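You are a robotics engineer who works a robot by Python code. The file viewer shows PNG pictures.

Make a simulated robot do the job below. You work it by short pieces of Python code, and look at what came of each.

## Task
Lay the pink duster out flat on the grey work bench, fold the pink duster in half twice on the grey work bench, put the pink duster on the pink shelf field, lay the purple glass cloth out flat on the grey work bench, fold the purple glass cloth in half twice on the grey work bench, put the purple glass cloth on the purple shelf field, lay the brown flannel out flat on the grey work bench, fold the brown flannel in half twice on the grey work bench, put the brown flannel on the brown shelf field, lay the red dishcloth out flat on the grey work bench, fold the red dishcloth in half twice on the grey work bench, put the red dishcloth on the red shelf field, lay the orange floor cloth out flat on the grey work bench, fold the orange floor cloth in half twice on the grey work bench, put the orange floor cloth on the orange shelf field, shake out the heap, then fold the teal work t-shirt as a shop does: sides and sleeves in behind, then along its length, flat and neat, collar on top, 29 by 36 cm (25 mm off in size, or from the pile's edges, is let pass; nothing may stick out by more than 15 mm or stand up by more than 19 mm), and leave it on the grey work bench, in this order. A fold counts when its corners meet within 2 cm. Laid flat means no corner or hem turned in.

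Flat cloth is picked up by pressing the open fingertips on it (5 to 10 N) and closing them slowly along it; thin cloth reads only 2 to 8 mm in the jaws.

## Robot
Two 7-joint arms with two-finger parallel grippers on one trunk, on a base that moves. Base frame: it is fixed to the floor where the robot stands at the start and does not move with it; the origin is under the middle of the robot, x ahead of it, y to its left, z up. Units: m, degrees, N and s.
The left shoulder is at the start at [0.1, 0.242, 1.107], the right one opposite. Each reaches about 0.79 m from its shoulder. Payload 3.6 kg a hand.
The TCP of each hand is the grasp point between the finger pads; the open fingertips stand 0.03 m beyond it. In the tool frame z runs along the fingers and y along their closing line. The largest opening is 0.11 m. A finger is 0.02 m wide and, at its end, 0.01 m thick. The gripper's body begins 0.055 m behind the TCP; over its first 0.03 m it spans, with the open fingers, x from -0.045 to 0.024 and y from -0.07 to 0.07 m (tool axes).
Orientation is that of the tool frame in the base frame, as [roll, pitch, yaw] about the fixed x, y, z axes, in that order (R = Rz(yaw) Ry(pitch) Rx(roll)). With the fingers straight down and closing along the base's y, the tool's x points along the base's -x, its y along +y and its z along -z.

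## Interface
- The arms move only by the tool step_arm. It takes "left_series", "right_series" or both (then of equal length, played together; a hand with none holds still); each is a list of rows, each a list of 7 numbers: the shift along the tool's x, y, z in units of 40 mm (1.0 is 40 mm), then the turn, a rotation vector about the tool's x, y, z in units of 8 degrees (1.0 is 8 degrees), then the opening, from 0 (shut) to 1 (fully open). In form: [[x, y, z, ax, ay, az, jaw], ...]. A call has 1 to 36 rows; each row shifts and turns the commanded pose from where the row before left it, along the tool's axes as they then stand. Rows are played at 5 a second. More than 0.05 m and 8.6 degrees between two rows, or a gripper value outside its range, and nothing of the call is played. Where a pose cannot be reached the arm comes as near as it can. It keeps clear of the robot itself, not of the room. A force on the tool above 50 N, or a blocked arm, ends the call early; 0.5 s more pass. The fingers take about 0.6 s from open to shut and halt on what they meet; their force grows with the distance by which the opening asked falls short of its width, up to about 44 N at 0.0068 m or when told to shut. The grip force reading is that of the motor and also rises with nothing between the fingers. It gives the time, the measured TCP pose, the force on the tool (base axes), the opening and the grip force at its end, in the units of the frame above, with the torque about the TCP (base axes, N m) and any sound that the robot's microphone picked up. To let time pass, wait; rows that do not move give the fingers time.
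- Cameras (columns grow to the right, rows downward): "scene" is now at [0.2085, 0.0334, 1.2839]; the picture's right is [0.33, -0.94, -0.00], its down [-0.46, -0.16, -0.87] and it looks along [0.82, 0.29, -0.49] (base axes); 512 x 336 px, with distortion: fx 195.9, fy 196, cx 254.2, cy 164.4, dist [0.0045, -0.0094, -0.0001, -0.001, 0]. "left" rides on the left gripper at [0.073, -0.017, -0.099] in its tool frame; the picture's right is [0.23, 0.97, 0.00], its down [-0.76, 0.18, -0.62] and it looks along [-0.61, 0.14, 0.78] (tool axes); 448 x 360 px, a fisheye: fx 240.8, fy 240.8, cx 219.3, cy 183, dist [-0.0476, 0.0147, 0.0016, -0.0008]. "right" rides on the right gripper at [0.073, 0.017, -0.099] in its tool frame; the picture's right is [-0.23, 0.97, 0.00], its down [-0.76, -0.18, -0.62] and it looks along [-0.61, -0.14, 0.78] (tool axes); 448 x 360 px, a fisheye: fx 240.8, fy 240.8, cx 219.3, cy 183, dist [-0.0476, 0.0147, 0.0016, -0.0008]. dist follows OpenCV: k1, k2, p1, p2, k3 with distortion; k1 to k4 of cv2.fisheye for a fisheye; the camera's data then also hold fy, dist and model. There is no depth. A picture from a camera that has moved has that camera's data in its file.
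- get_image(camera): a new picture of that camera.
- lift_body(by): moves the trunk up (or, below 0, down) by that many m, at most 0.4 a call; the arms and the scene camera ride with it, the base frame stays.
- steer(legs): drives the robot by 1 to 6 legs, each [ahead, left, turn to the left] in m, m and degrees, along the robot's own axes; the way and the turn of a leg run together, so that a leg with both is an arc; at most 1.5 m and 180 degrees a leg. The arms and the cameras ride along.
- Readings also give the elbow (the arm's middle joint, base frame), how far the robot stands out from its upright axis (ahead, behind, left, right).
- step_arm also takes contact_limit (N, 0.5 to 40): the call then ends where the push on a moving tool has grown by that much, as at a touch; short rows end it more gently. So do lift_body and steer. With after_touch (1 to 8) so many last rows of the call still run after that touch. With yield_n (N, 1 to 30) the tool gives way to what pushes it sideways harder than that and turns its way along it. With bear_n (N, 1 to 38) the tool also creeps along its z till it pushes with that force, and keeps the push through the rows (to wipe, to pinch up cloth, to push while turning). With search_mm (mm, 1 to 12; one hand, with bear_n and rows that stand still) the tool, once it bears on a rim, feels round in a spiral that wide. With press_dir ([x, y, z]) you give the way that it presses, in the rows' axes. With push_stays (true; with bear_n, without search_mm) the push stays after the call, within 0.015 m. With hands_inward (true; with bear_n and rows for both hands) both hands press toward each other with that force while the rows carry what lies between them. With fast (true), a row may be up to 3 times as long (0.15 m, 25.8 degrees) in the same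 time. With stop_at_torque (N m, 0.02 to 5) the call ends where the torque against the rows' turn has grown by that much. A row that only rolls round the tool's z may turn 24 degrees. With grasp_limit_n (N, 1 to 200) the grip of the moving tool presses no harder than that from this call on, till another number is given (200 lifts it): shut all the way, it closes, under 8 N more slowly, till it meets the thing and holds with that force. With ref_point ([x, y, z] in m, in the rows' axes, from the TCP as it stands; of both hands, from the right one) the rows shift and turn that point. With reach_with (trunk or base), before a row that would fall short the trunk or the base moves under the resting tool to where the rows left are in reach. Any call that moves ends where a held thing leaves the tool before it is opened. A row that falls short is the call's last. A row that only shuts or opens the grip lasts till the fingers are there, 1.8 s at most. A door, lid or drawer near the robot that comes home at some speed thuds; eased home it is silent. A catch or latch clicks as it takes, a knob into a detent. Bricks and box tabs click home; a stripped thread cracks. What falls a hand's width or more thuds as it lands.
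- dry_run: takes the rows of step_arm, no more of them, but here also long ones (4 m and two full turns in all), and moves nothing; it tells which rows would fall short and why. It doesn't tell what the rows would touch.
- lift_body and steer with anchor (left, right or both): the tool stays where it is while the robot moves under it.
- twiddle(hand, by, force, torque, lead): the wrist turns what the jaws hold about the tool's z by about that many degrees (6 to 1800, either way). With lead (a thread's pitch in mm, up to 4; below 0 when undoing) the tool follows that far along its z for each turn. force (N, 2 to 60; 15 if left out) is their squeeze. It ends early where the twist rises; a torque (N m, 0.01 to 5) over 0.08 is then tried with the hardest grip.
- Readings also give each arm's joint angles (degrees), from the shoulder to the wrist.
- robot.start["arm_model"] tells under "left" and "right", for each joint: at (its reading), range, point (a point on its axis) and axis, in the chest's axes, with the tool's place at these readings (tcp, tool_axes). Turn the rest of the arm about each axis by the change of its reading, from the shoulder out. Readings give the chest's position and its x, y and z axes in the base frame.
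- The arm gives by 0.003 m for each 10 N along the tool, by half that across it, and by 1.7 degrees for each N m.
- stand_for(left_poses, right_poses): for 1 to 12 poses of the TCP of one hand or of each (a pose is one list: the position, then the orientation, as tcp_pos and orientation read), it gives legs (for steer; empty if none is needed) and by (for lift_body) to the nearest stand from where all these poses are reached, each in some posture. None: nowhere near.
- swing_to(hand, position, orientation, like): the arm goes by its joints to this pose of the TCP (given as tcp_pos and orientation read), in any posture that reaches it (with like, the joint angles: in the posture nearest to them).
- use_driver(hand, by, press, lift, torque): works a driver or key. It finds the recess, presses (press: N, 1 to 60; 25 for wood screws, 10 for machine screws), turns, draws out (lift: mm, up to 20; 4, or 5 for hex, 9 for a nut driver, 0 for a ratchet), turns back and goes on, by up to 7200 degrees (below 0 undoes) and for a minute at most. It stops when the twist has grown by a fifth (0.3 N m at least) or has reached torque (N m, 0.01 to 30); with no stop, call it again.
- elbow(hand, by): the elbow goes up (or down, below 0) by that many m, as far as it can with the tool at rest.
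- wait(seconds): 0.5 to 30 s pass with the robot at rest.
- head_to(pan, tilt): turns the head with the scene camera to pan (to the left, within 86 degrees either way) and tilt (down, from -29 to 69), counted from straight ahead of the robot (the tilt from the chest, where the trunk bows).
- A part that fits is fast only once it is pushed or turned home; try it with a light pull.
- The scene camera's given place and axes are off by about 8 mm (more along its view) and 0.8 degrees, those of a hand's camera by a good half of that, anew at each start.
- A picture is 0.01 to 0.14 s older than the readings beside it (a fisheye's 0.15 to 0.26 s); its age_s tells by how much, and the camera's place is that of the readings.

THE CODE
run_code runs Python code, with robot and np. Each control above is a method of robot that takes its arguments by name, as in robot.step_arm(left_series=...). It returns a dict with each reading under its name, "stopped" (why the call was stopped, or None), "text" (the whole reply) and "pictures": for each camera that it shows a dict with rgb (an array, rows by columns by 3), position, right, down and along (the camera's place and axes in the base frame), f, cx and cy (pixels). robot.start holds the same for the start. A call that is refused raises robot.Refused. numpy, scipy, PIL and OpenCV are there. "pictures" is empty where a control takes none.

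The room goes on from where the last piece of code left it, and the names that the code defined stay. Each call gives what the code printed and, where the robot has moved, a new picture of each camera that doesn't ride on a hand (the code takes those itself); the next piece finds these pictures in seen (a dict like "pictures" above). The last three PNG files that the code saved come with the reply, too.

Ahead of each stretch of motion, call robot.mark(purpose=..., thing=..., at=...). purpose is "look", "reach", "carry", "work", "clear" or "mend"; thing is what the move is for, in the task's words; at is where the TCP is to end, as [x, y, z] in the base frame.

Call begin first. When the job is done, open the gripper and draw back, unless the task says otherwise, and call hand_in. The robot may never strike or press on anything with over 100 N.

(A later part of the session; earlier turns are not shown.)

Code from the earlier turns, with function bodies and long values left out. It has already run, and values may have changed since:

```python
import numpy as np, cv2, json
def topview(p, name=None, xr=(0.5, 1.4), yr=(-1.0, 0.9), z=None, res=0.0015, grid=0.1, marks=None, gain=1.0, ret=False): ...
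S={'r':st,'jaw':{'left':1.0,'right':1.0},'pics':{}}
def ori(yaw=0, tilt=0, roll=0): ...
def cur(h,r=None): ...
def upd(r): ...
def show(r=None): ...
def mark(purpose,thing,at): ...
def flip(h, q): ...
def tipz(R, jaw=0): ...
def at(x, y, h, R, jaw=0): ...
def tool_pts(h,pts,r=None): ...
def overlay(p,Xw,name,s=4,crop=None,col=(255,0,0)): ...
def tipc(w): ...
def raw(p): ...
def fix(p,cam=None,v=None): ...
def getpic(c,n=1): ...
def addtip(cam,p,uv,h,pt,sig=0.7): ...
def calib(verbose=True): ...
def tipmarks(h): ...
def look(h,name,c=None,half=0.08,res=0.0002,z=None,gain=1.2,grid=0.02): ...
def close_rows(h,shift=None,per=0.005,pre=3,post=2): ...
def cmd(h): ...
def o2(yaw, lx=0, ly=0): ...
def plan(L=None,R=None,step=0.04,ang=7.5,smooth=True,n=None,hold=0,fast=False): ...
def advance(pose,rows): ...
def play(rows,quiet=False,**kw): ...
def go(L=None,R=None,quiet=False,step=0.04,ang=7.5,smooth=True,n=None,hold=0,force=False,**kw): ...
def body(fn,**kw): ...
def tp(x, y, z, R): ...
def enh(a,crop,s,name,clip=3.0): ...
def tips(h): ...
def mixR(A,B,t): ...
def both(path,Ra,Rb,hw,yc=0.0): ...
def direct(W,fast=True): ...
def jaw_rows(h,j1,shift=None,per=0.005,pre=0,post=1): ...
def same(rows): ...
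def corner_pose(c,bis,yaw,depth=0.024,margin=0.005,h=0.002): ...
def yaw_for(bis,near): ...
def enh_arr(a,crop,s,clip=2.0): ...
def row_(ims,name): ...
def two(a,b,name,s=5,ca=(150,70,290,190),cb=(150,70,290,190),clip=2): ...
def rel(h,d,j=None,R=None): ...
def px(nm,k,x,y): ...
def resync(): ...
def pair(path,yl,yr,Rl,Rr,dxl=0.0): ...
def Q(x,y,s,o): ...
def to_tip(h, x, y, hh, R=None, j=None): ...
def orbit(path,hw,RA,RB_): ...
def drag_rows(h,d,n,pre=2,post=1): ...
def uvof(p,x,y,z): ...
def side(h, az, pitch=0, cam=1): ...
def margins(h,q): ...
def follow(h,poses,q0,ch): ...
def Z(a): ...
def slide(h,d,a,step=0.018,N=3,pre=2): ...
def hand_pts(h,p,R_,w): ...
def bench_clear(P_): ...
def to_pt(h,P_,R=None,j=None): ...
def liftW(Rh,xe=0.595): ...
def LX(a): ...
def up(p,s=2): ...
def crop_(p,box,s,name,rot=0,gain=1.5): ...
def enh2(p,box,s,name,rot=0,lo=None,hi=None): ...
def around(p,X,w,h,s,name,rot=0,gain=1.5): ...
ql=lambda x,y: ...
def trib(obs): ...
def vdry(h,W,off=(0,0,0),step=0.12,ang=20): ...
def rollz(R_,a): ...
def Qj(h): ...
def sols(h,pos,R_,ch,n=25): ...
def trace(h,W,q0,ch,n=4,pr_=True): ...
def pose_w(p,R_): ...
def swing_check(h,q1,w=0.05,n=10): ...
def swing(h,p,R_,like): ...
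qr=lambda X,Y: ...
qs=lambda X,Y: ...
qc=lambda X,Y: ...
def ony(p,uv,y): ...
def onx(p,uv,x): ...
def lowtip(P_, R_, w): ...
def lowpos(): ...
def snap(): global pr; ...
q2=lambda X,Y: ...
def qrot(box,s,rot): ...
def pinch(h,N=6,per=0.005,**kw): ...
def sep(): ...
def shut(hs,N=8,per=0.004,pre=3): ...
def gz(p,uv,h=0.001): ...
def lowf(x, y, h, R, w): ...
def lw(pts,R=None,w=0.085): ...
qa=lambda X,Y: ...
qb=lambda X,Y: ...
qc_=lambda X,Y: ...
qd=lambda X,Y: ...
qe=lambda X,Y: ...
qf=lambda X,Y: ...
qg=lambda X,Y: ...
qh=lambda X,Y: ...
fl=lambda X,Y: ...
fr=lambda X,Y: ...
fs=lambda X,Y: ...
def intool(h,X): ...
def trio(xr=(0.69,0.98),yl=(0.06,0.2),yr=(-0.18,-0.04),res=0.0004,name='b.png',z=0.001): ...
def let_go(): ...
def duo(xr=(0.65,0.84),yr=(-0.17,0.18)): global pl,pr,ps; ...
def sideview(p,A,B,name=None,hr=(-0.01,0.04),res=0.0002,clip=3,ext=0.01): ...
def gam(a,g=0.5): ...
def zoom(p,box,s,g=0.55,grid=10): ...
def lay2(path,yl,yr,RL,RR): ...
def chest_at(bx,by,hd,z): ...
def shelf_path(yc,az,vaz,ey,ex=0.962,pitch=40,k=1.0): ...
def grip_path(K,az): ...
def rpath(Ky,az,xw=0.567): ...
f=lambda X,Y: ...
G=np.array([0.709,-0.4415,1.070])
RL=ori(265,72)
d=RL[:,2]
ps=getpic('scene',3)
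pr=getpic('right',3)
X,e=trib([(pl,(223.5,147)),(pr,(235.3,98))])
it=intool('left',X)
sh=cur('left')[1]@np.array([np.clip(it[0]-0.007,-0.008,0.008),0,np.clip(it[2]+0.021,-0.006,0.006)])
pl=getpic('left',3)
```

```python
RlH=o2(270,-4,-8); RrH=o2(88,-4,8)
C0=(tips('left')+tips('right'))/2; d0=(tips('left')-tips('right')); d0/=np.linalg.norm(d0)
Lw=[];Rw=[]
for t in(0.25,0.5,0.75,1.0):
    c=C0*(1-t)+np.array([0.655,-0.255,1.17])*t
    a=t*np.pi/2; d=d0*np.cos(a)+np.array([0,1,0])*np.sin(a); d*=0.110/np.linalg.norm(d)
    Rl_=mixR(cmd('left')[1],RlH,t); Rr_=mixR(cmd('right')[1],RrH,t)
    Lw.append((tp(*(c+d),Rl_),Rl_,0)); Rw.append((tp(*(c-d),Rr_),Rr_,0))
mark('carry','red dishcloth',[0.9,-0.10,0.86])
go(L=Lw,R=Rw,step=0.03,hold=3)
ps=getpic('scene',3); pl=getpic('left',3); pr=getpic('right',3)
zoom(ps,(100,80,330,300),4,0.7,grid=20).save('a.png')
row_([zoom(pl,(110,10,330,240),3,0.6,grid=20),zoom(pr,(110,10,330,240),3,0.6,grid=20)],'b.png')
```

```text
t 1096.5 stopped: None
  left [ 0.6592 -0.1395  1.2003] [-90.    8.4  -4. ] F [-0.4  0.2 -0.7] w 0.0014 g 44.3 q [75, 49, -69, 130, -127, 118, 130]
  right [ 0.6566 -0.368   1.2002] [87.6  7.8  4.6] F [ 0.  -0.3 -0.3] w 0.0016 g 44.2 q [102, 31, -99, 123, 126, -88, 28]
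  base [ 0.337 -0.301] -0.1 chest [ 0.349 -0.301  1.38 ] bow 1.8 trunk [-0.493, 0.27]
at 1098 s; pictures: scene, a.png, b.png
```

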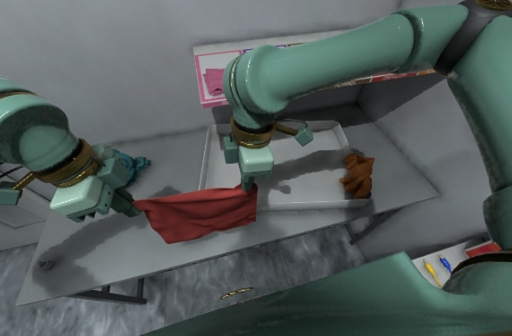

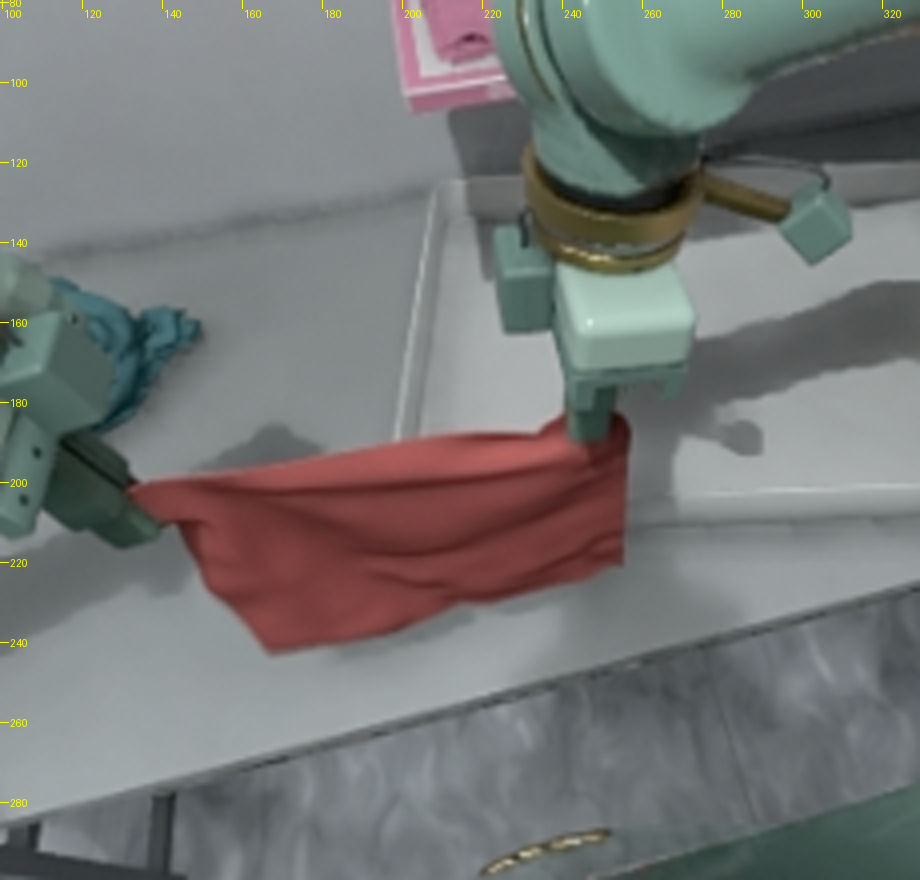

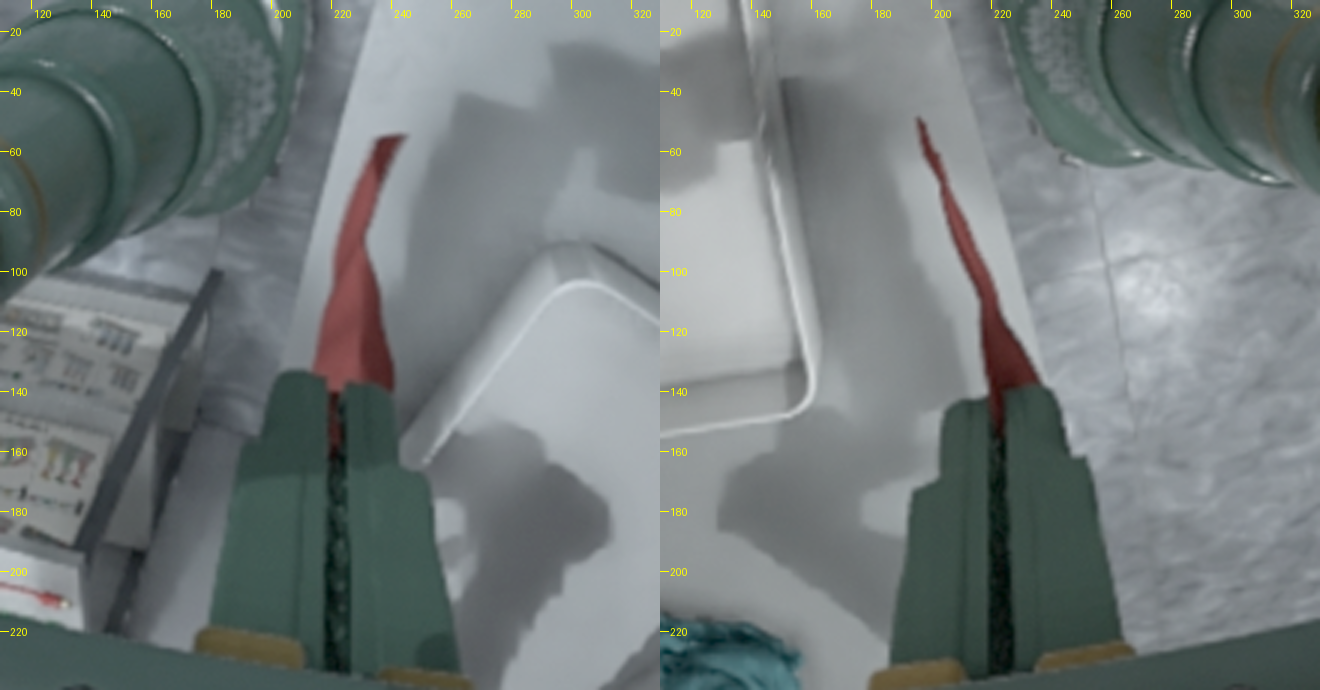

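```python
A,e=trib([(pl,(245.5,54.5)),(ps,(166.5,243))]); B,e2=trib([(pr,(195.5,49)),(ps,(255,220))]); print(A,e,B,e2,np.linalg.norm(A-B),tips('left'),tips('right'))
```

```text
[ 0.6632 -0.1344  0.9682] [4.5 2.5] [ 0.6608 -0.3853  0.9546] [0.7 0.4] 0.2512797843042691 [ 0.65708909 -0.14386425  1.17069412] [ 0.65433395 -0.36382949  1.1705733 ]
at 1098 s; pictures: none, as the robot has not moved
```

```python
hw=0.1155; YC=-0.252
RlH=o2(270,-8,-8); RrH=o2(88,-8,8)
go(**both([(0.643,0.365,0)],(RlH,RrH),(RlH,RrH),hw,YC),step=0.02,quiet=True)
body('steer',legs=[[-0.04,0.268,0]]); body('head_to',pan=5,tilt=45)
body('lift_body',by=-0.18); show(); print(tips('left'),tips('right'))
ps=getpic('scene',3); pl=getpic('left',2); pr=getpic('right',2)
row_([zoom(pl,(110,10,330,240),3,0.6,grid=20),zoom(pr,(110,10,330,240),3,0.6,grid=20)],'b.png')
```

```text
t 1105.2 stopped: None
  left [0.6109 0.1392 1.0344] [-89.9   8.2  -8.2] F [-0.1 -2.3  0.7] w 0.0014 g 44.1 q [78, 51, -63, 138, -123, 123, 132]
  right [ 0.606  -0.0995  1.0358] [86.7  8.3  8.1] F [-0.4  2.9 -0.5] w 0.0016 g 44.0 q [112, 32, -99, 131, 130, -85, 32]
  base [ 0.296 -0.031] -0.6 chest [ 0.347 -0.031  1.199] bow 7.8 trunk [-0.312, 0.451]
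[0.60659677 0.13492853 1.00501029] [ 0.60204994 -0.09497973  1.00641038]
at 1106 s; pictures: scene, b.png
```

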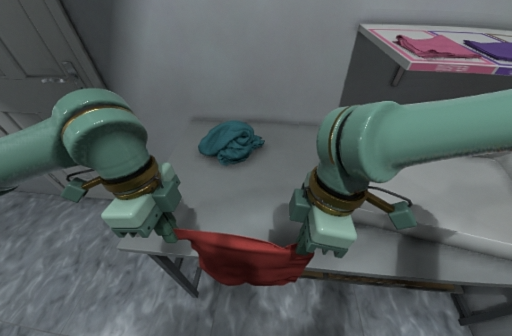

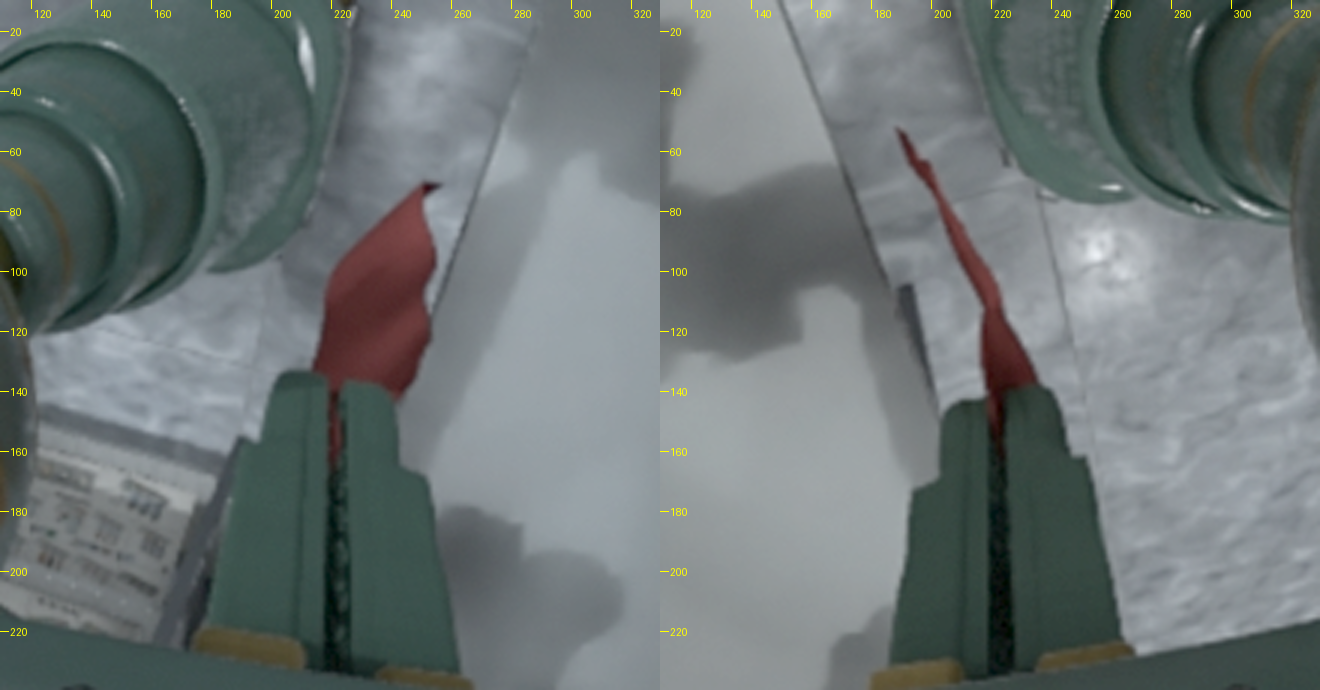

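```python
hw=0.112; YC=0.02
RlE=o2(292,0,-10); RrE=o2(62,0,9)
Wd=both([(0.606,0.16,0),(0.628,0.145,0),(0.67,0.125,0.1),(0.76,0.075,0.4),(0.845,0.032,.8),(0.895,0.012,1)],(RlH,RrH),(RlE,RrE),hw,YC)
mark('carry','red dishcloth',Wd['R'][-1][0])
go(**Wd,step=0.028,hold=2)
ps=getpic('scene',4); pl=getpic('left',3); pr=getpic('right',3)
topview(ps,'a.png',xr=(0.62,0.98),yr=(-0.2,0.22),res=0.0004,grid=0.02,gain=1.5,marks=np.r_[tipmarks('left'),tipmarks('right')])
row_([zoom(pl,(60,30,380,250),3,0.6,grid=20),zoom(pr,(60,30,380,250),3,0.6,grid=20)],'b.png')
```

```text
t 1109.3 stopped: None
  left [0.8958 0.1388 0.8591] [-67.7   8.9  -3.9] F [-1.  -0.9 -0.4] w 0.0014 g 44.1 q [72, 23, -70, 60, -136, 97, 115]
  right [ 0.8976 -0.096   0.8589] [62.3  7.5  4.3] F [1.  0.7 0.4] w 0.0016 g 44.5 q [85, 8, -98, 48, 118, -82, 0]
  base [ 0.296 -0.031] -0.6 chest [ 0.349 -0.031  1.2  ] bow 7.9 trunk [-0.312, 0.451]
at 1109 s; pictures: scene, a.png, b.png
```

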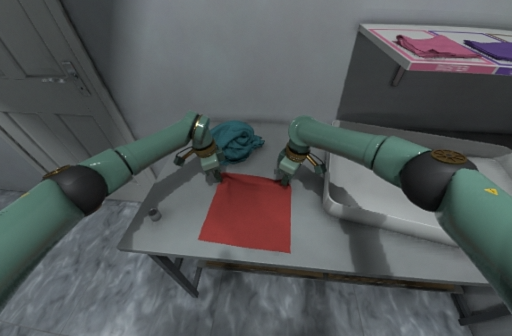

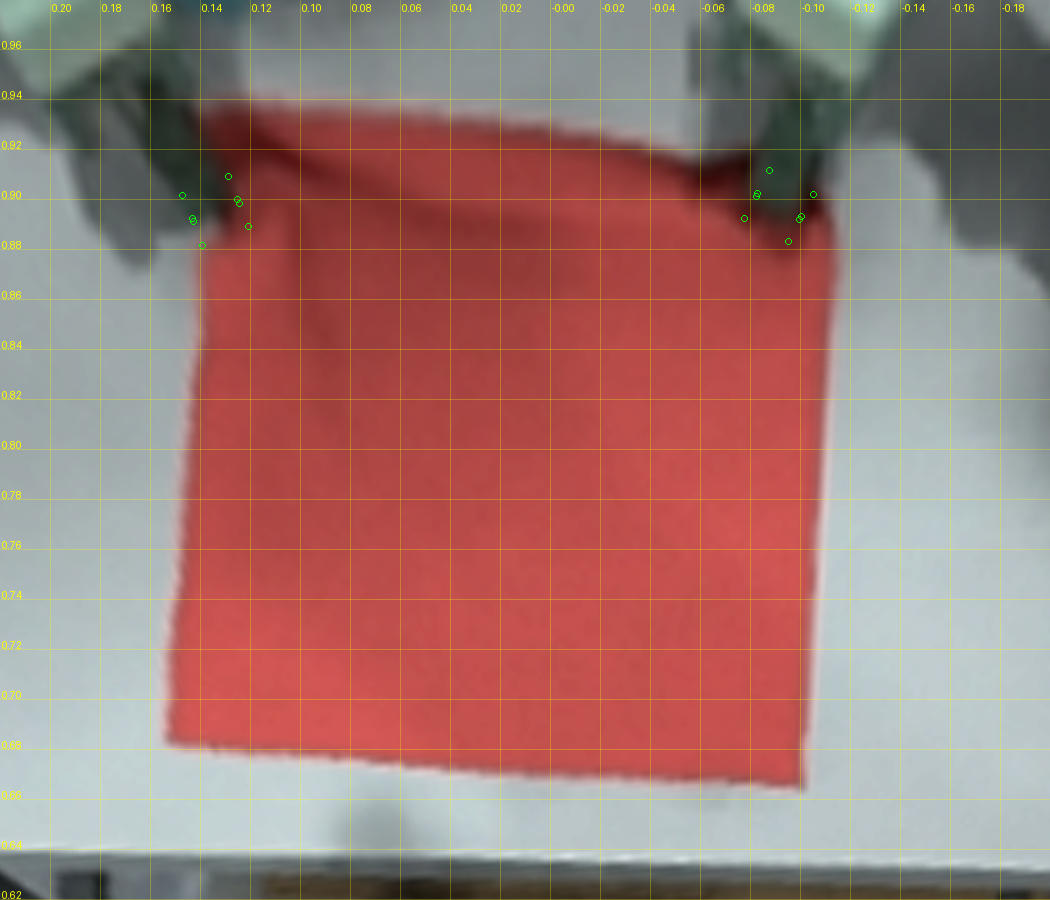

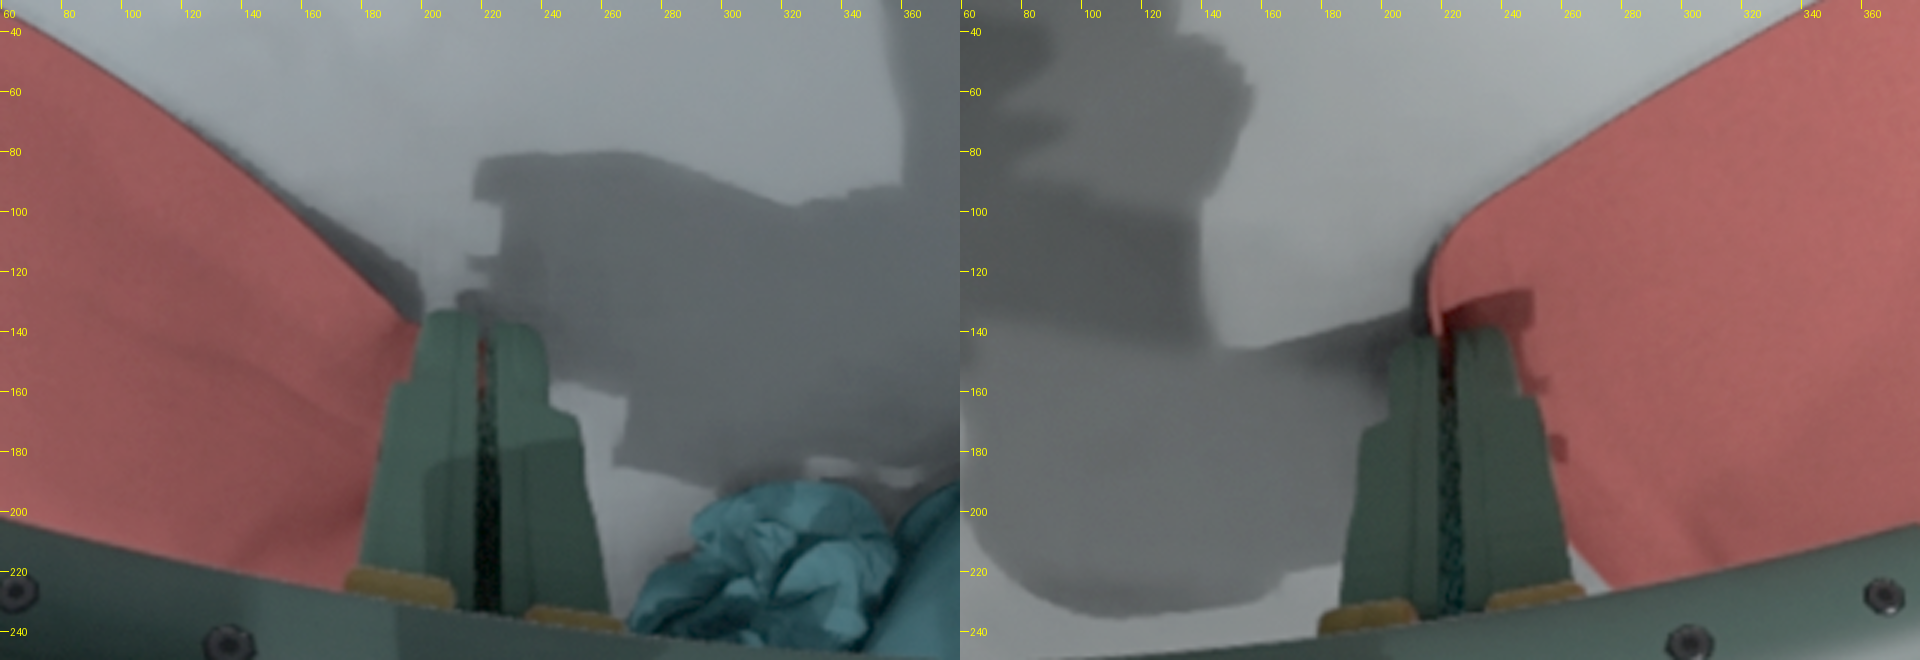

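```python
mark('clear','red dishcloth',[0.86,-0.12,0.91])
go(L=[rel('left',[0.002,0,-0.002],0.14)],R=[rel('right',[0,0,-0.002],0.14)],hold=1,quiet=True)
tl_,tr_=tips('left'),tips('right'); Rq=o2(55,0,6)
go(L=[rel('left',[0.032,0.008,-0.002],0.14),rel('left',[0.037,0.014,0.02],0.2),(at(0.86,0.165,0.06,o2(278)),o2(278),0.4)],
   R=[to_pt('right',tr_+[0.028,-0.019,-0.002],Rq,0.14),to_pt('right',tr_+[0.033,-0.025,0.02],o2(58,0,5),0.2),(at(0.85,-0.125,0.06,o2(76)),o2(76),0.4)],step=0.018,hold=2)
ps=getpic('scene',4); pl=getpic('left',3); pr=getpic('right',3)
trio(xr=(0.65,0.97),yl=(0.06,0.2),yr=(-0.16,-0.02),res=0.0004,name='a.png')
```

```text
t 1112.4 stopped: None
  left [0.8581 0.1651 0.9101] [-81.9  -0.    0. ] F [-1.3 -0.3 -0.3] w 0.0445 g 0.0 q [80, 32, -79, 79, -139, 107, 110]
  right [ 0.8509 -0.1242  0.9098] [76.3 -0.3  0.1] F [ 0.4 -1.  -0.3] w 0.0443 g 0.0 q [94, 17, -102, 73, 117, -92, 7]
  base [ 0.296 -0.031] -0.6 chest [ 0.349 -0.031  1.2  ] bow 7.9 trunk [-0.312, 0.451]
at 1112 s; pictures: scene, a.png
```

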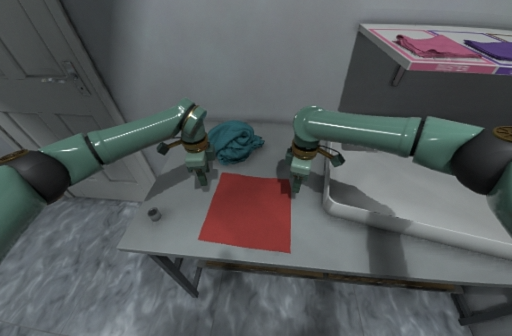

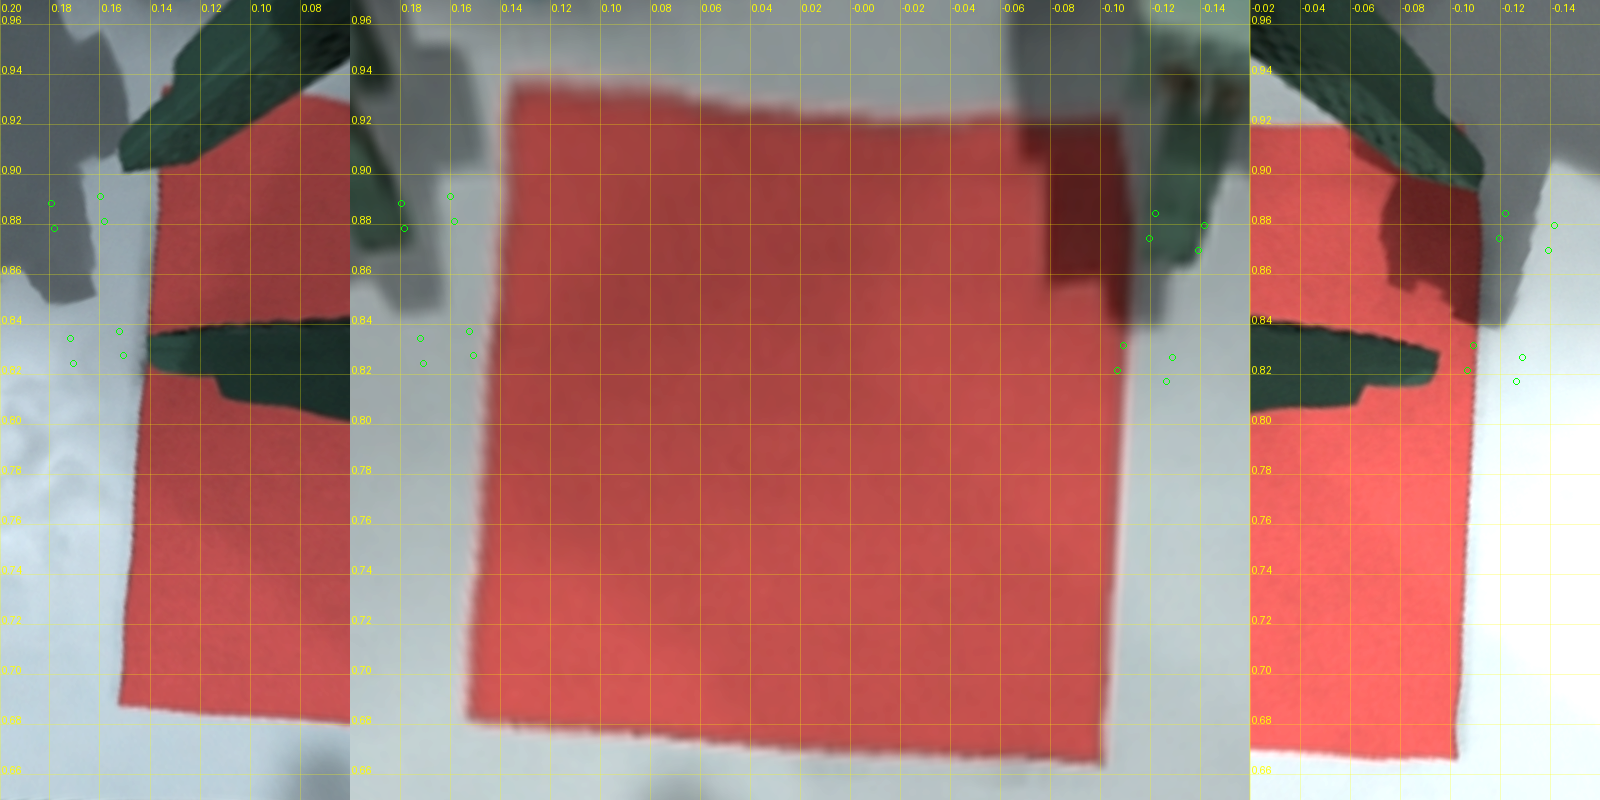

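```python
Rl=o2(266); Rr=o2(87); J=0.062/0.11
mark('reach','red dishcloth',at(0.793,-0.106,0.002,Rr))
go(L=[(at(0.811,0.141,0.022,Rl,J),Rl,J)],R=[(at(0.793,-0.106,0.022,Rr,J),Rr,J)],step=0.025,hold=1)
ps=getpic('scene',4); pl=getpic('left',4); pr=getpic('right',4)
trio(xr=(0.65,0.97),yl=(0.08,0.18),yr=(-0.14,-0.04),res=0.0003,name='a.png')
row_([zoom(pl,(40,40,420,250),2,0.6,grid=20),zoom(pr,(40,40,420,250),2,0.6,grid=20)],'b.png')
```

```text
t 1113.5 stopped: None
  left [0.8108 0.142  0.8719] [-93.8  -0.3  -0.2] F [-0.4 -0.   0.2] w 0.0626 g 0.1 q [75, 34, -81, 90, -141, 104, 109]
  right [ 0.7961 -0.1066  0.8703] [87.2 -0.5  0. ] F [-0.1 -0.6  0.5] w 0.0625 g 0.1 q [91, 19, -105, 86, 109, -86, 6]
  base [ 0.296 -0.031] -0.6 chest [ 0.349 -0.031  1.2  ] bow 7.9 trunk [-0.312, 0.451]
at 1113 s; pictures: scene, a.png, b.png
```

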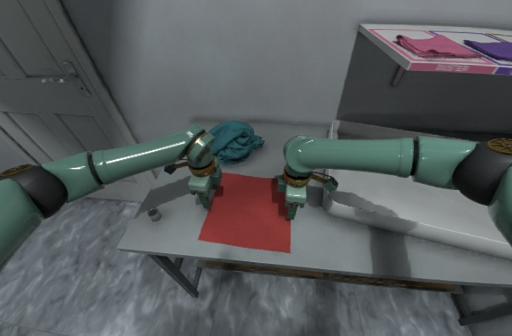

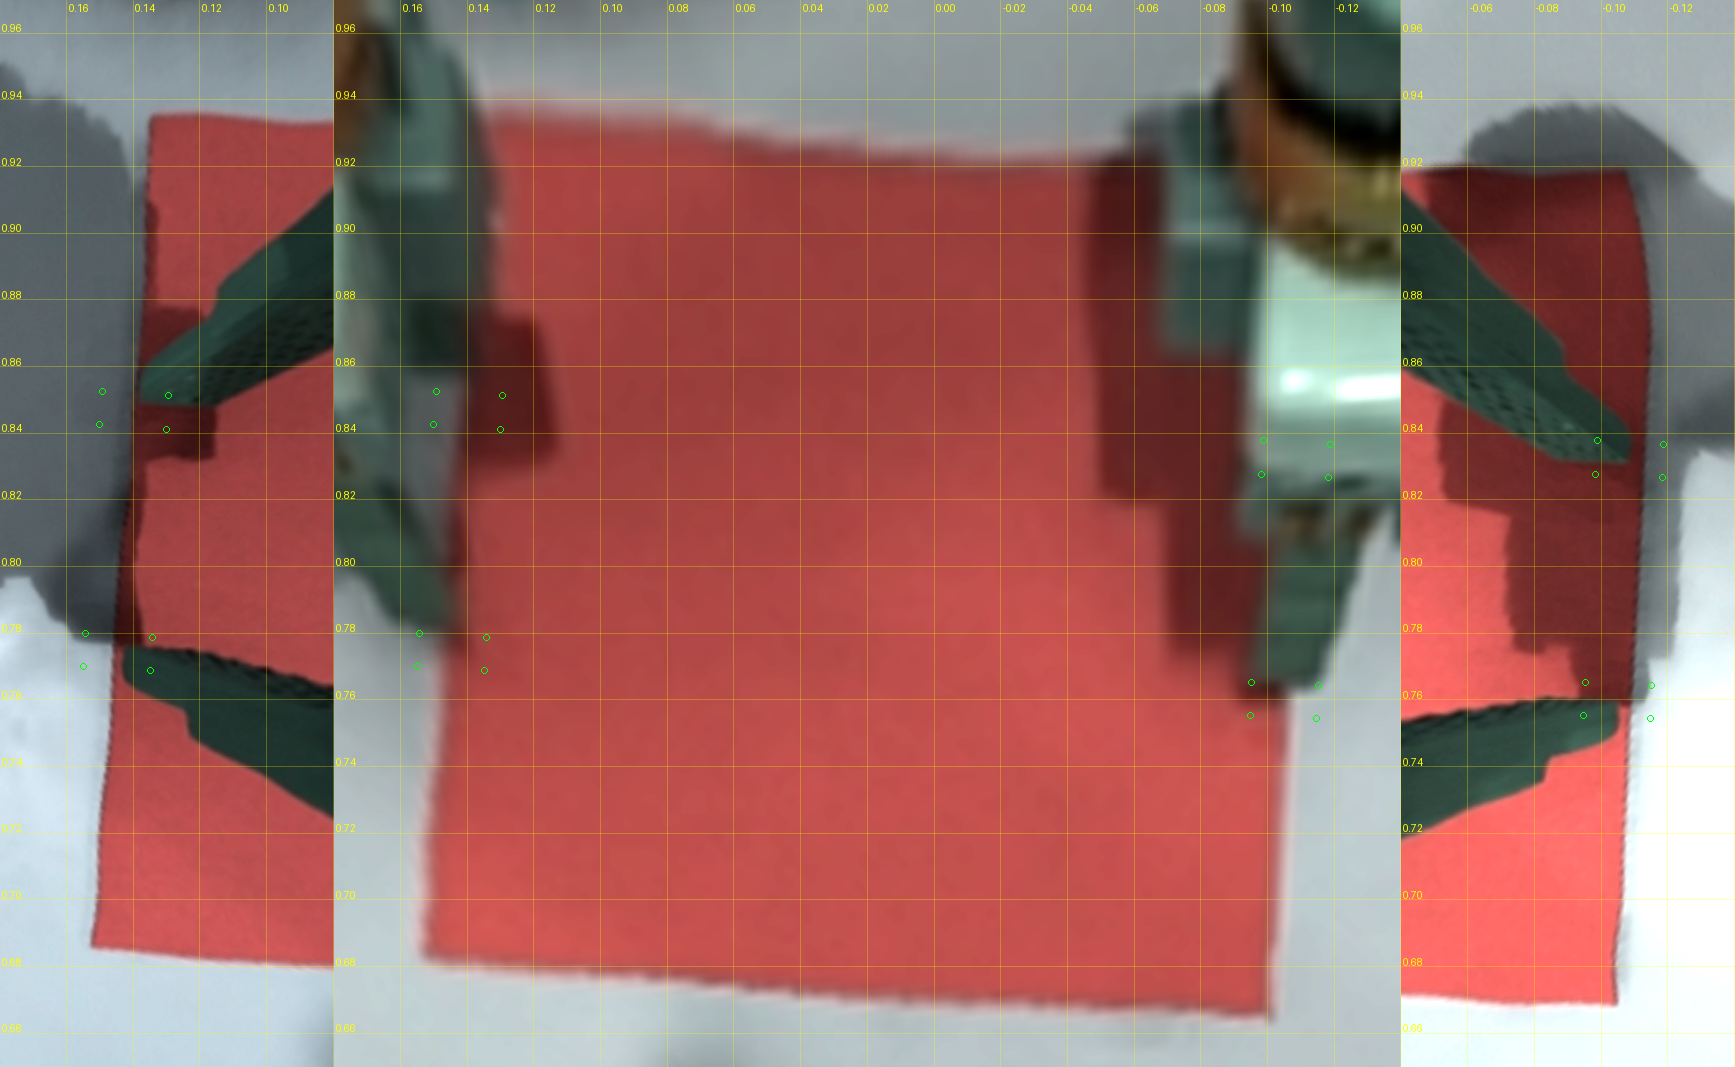

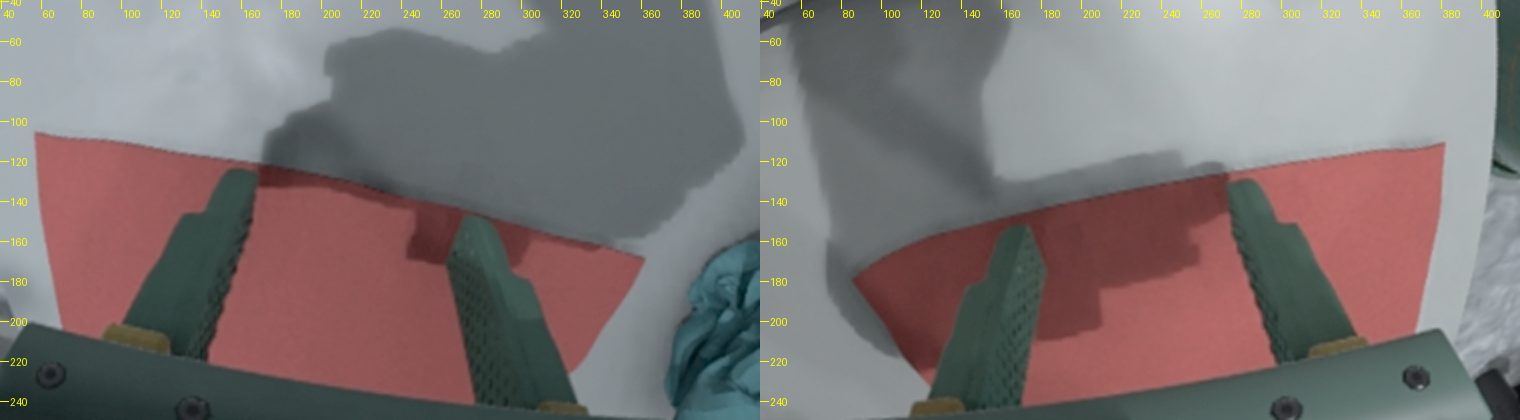

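```python
mark('work','red dishcloth',at(0.7925,-0.108,0.001,Rr))
go(L=[to_tip('left',0.8105,0.139,0.010,Rl,J),to_tip('left',0.8105,0.139,0.002,Rl,J)],R=[to_tip('right',0.7925,-0.1078,0.010,Rr,J),to_tip('right',0.7925,-0.1078,0.002,Rr,J)],step=0.015,hold=1,quiet=True)
print(tips('left'),tips('right'))
r=shut(['left','right'],N=6,per=0.004,pre=4)
ps=getpic('scene',4); pl=getpic('left',4); pr=getpic('right',4)
trio(xr=(0.65,0.97),yl=(0.08,0.18),yr=(-0.14,-0.04),res=0.0003,name='a.png')
row_([zoom(pl,(60,60,380,250),3,0.6,grid=20),zoom(pr,(60,60,380,250),3,0.6,grid=20)],'b.png')
print(tips('left'),tips('right'))
```

```text
[0.81157425 0.13847661 0.82130023] [ 0.79076746 -0.10809676  0.82260114]
t 1123.9 stopped: None
  left [0.8096 0.1394 0.8511] [-93.9   0.2   0.3] F [ 0.3 -0.4  5.1] w 0.002 g 30.4 q [72, 33, -81, 88, -142, 101, 110]
  right [ 0.7911 -0.1081  0.8518] [87.5 -0.1  0.2] F [-1.2 -0.4  7.3] w 0.0029 g 16.0 q [88, 19, -105, 85, 107, -84, 5]
  base [ 0.296 -0.031] -0.6 chest [ 0.347 -0.03   1.199] bow 7.8 trunk [-0.312, 0.451]
[0.8097699  0.13929867 0.82110059] [ 0.79097841 -0.10814229  0.82180023]
at 1124 s; pictures: scene, a.png, b.png
```

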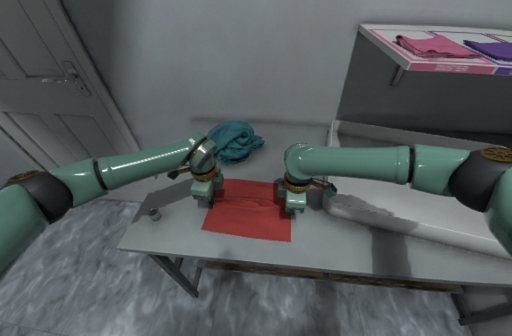

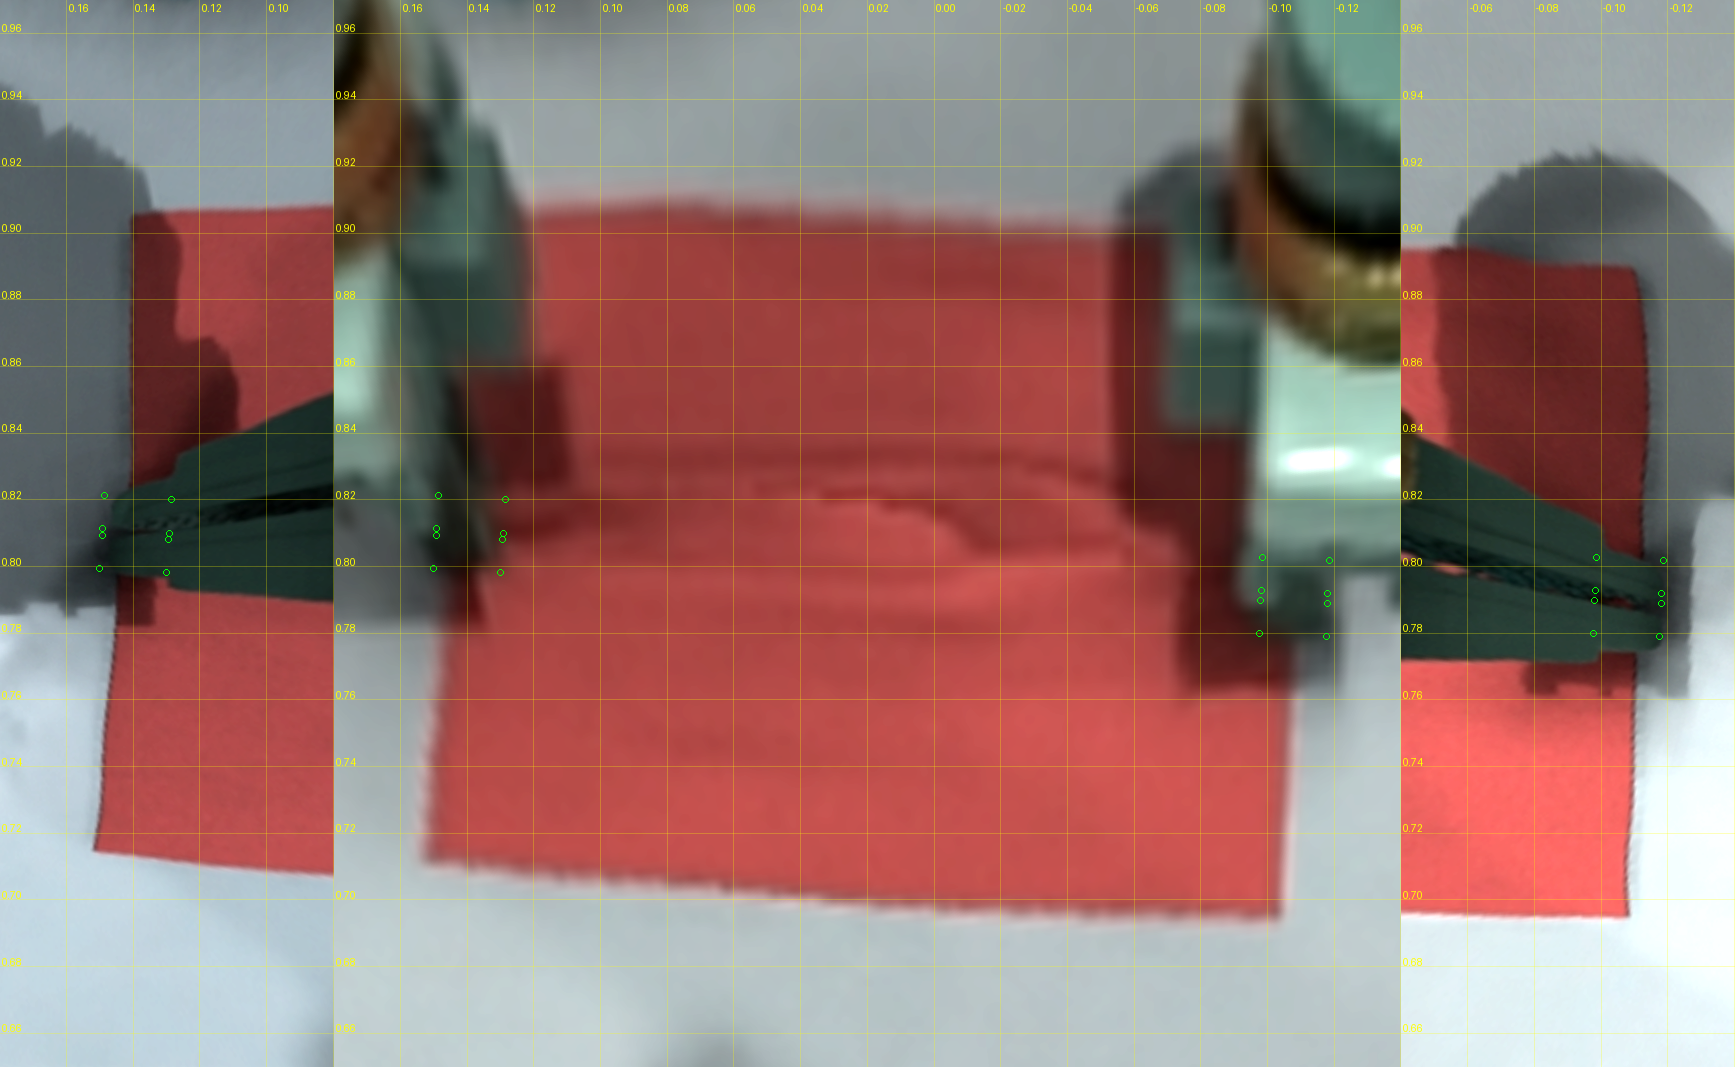

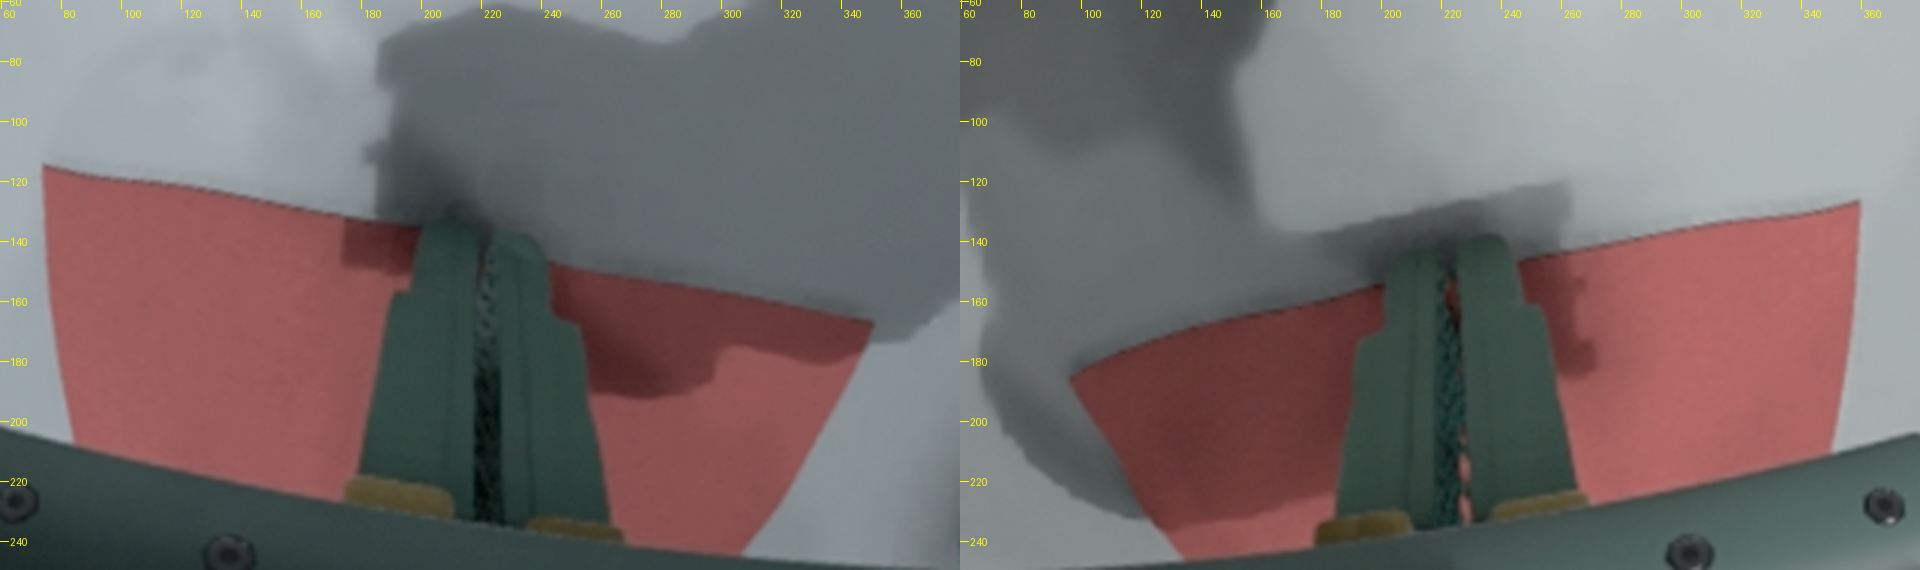

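```python
S['cmd']={}
tl,tr=tips('left'),tips('right'); c=(tl+tr)/2; hw=np.linalg.norm(tl-tr)/2; phi=np.degrees(np.arctan2(*(tl-tr)[1::-1])); print(c,hw,phi)
RA=Z(-phi)@cur('left')[1]; RB_=Z(-phi)@cur('right')[1]
mark('work','red dishcloth',(0.60,0.13,0.95))
hw2=hw+0.001
P=orbit([(c[0],c[1],0.025,phi,0),(c[0]-0.006,c[1],0.07,phi+1,0),(0.78,0.012,0.115,phi+2,-1),(0.74,0.008,0.135,89,-4),(0.67,0.003,0.14,90,-11),(0.61,0.0,0.125,90,-16),(0.598,0.0,0.098,90,-18)],hw2,RA,RB_)
r=go(**P,step=0.028,hold=1)
ps=getpic('scene',3); pl=getpic('left',2); pr=getpic('right',2)
crop_(ps,(130,160,380,336),4,'a.png',gain=1.5)
row_([zoom(pl,(100,40,340,240),3,0.6,grid=20),zoom(pr,(100,40,340,240),3,0.6,grid=20)],'b.png')
```

```text
[0.80037415 0.01557819 0.82145041] 0.12407722933642863 85.6571057631642
t 1127.1 stopped: None
  left [0.607  0.1258 0.9437] [-89.7  -0.3 -17.9] F [-0.  -0.4  0.4] w 0.002 g 31.0 q [73, 44, -78, 128, -132, 123, 132]
  right [ 0.6074 -0.1251  0.9426] [91.6  0.4 18.1] F [-0.6  0.  -0.5] w 0.0029 g 15.6 q [100, 29, -107, 122, 128, -90, 23]
  base [ 0.296 -0.031] -0.6 chest [ 0.348 -0.031  1.199] bow 7.9 trunk [-0.312, 0.451]
at 1128 s; pictures: scene, a.png, b.png
```

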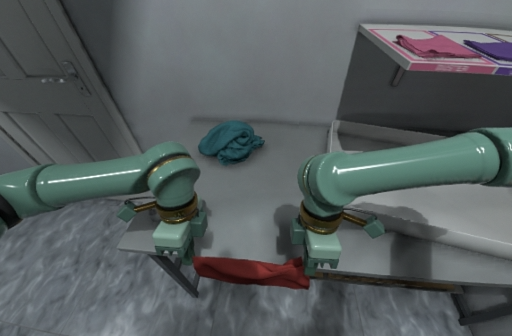

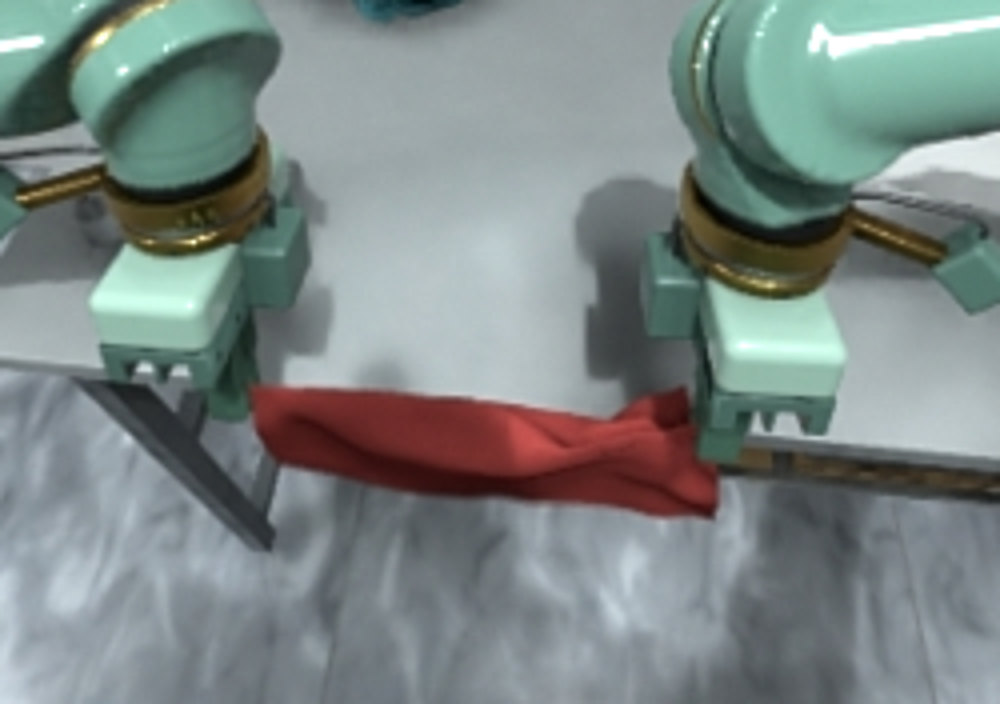

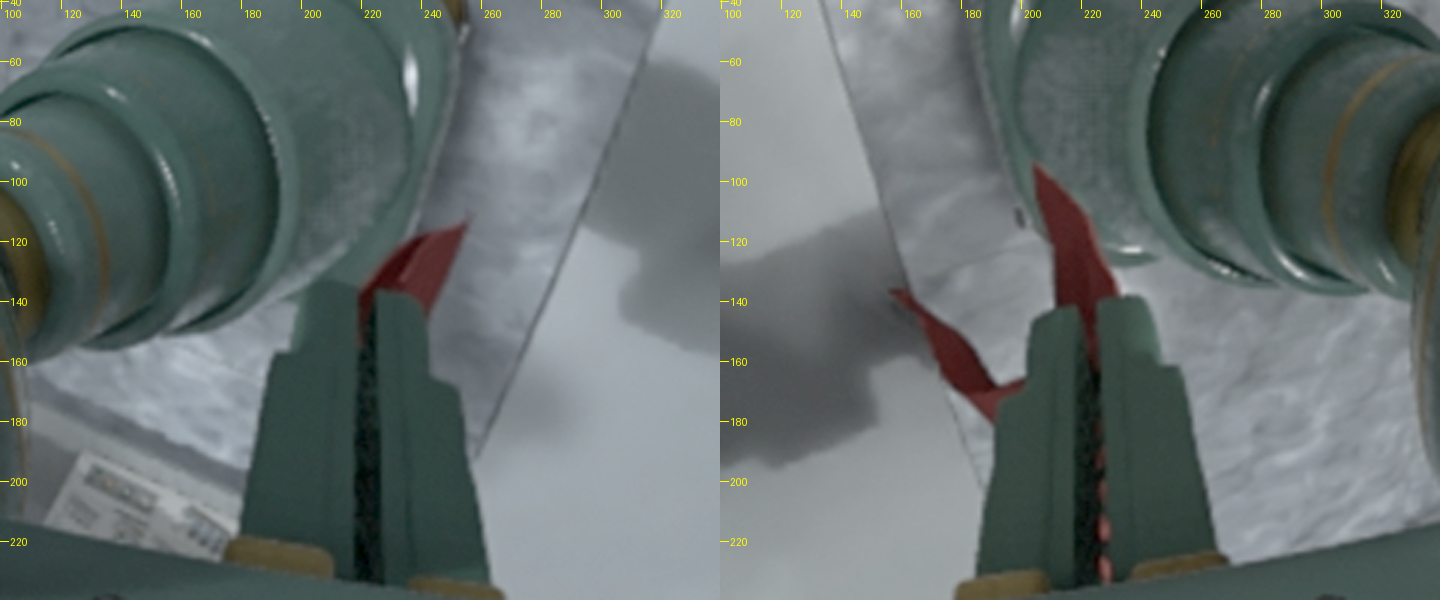

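```python
ps=getpic('scene',10); pr=getpic('right',8); pl=getpic('left',6)
enh_arr(ps['rgb'],(185,240,325,300),11,3).save('a.png')
row_([zoom(pr,(145,85,255,240),7,0.5),zoom(pl,(195,95,275,180),9,0.5)],'b.png')
print(trib([(pr,(157,137)),(ps,(301,257))]),trib([(pr,(205,94)),(ps,(308.5,289))]))
```

```text
(array([ 0.6403, -0.1238,  0.8544]), array([4.5, 1.7])) (array([ 0.5837, -0.1397,  0.8246]), array([0.5, 0.2]))
at 1128 s; pictures: a.png, b.png
```

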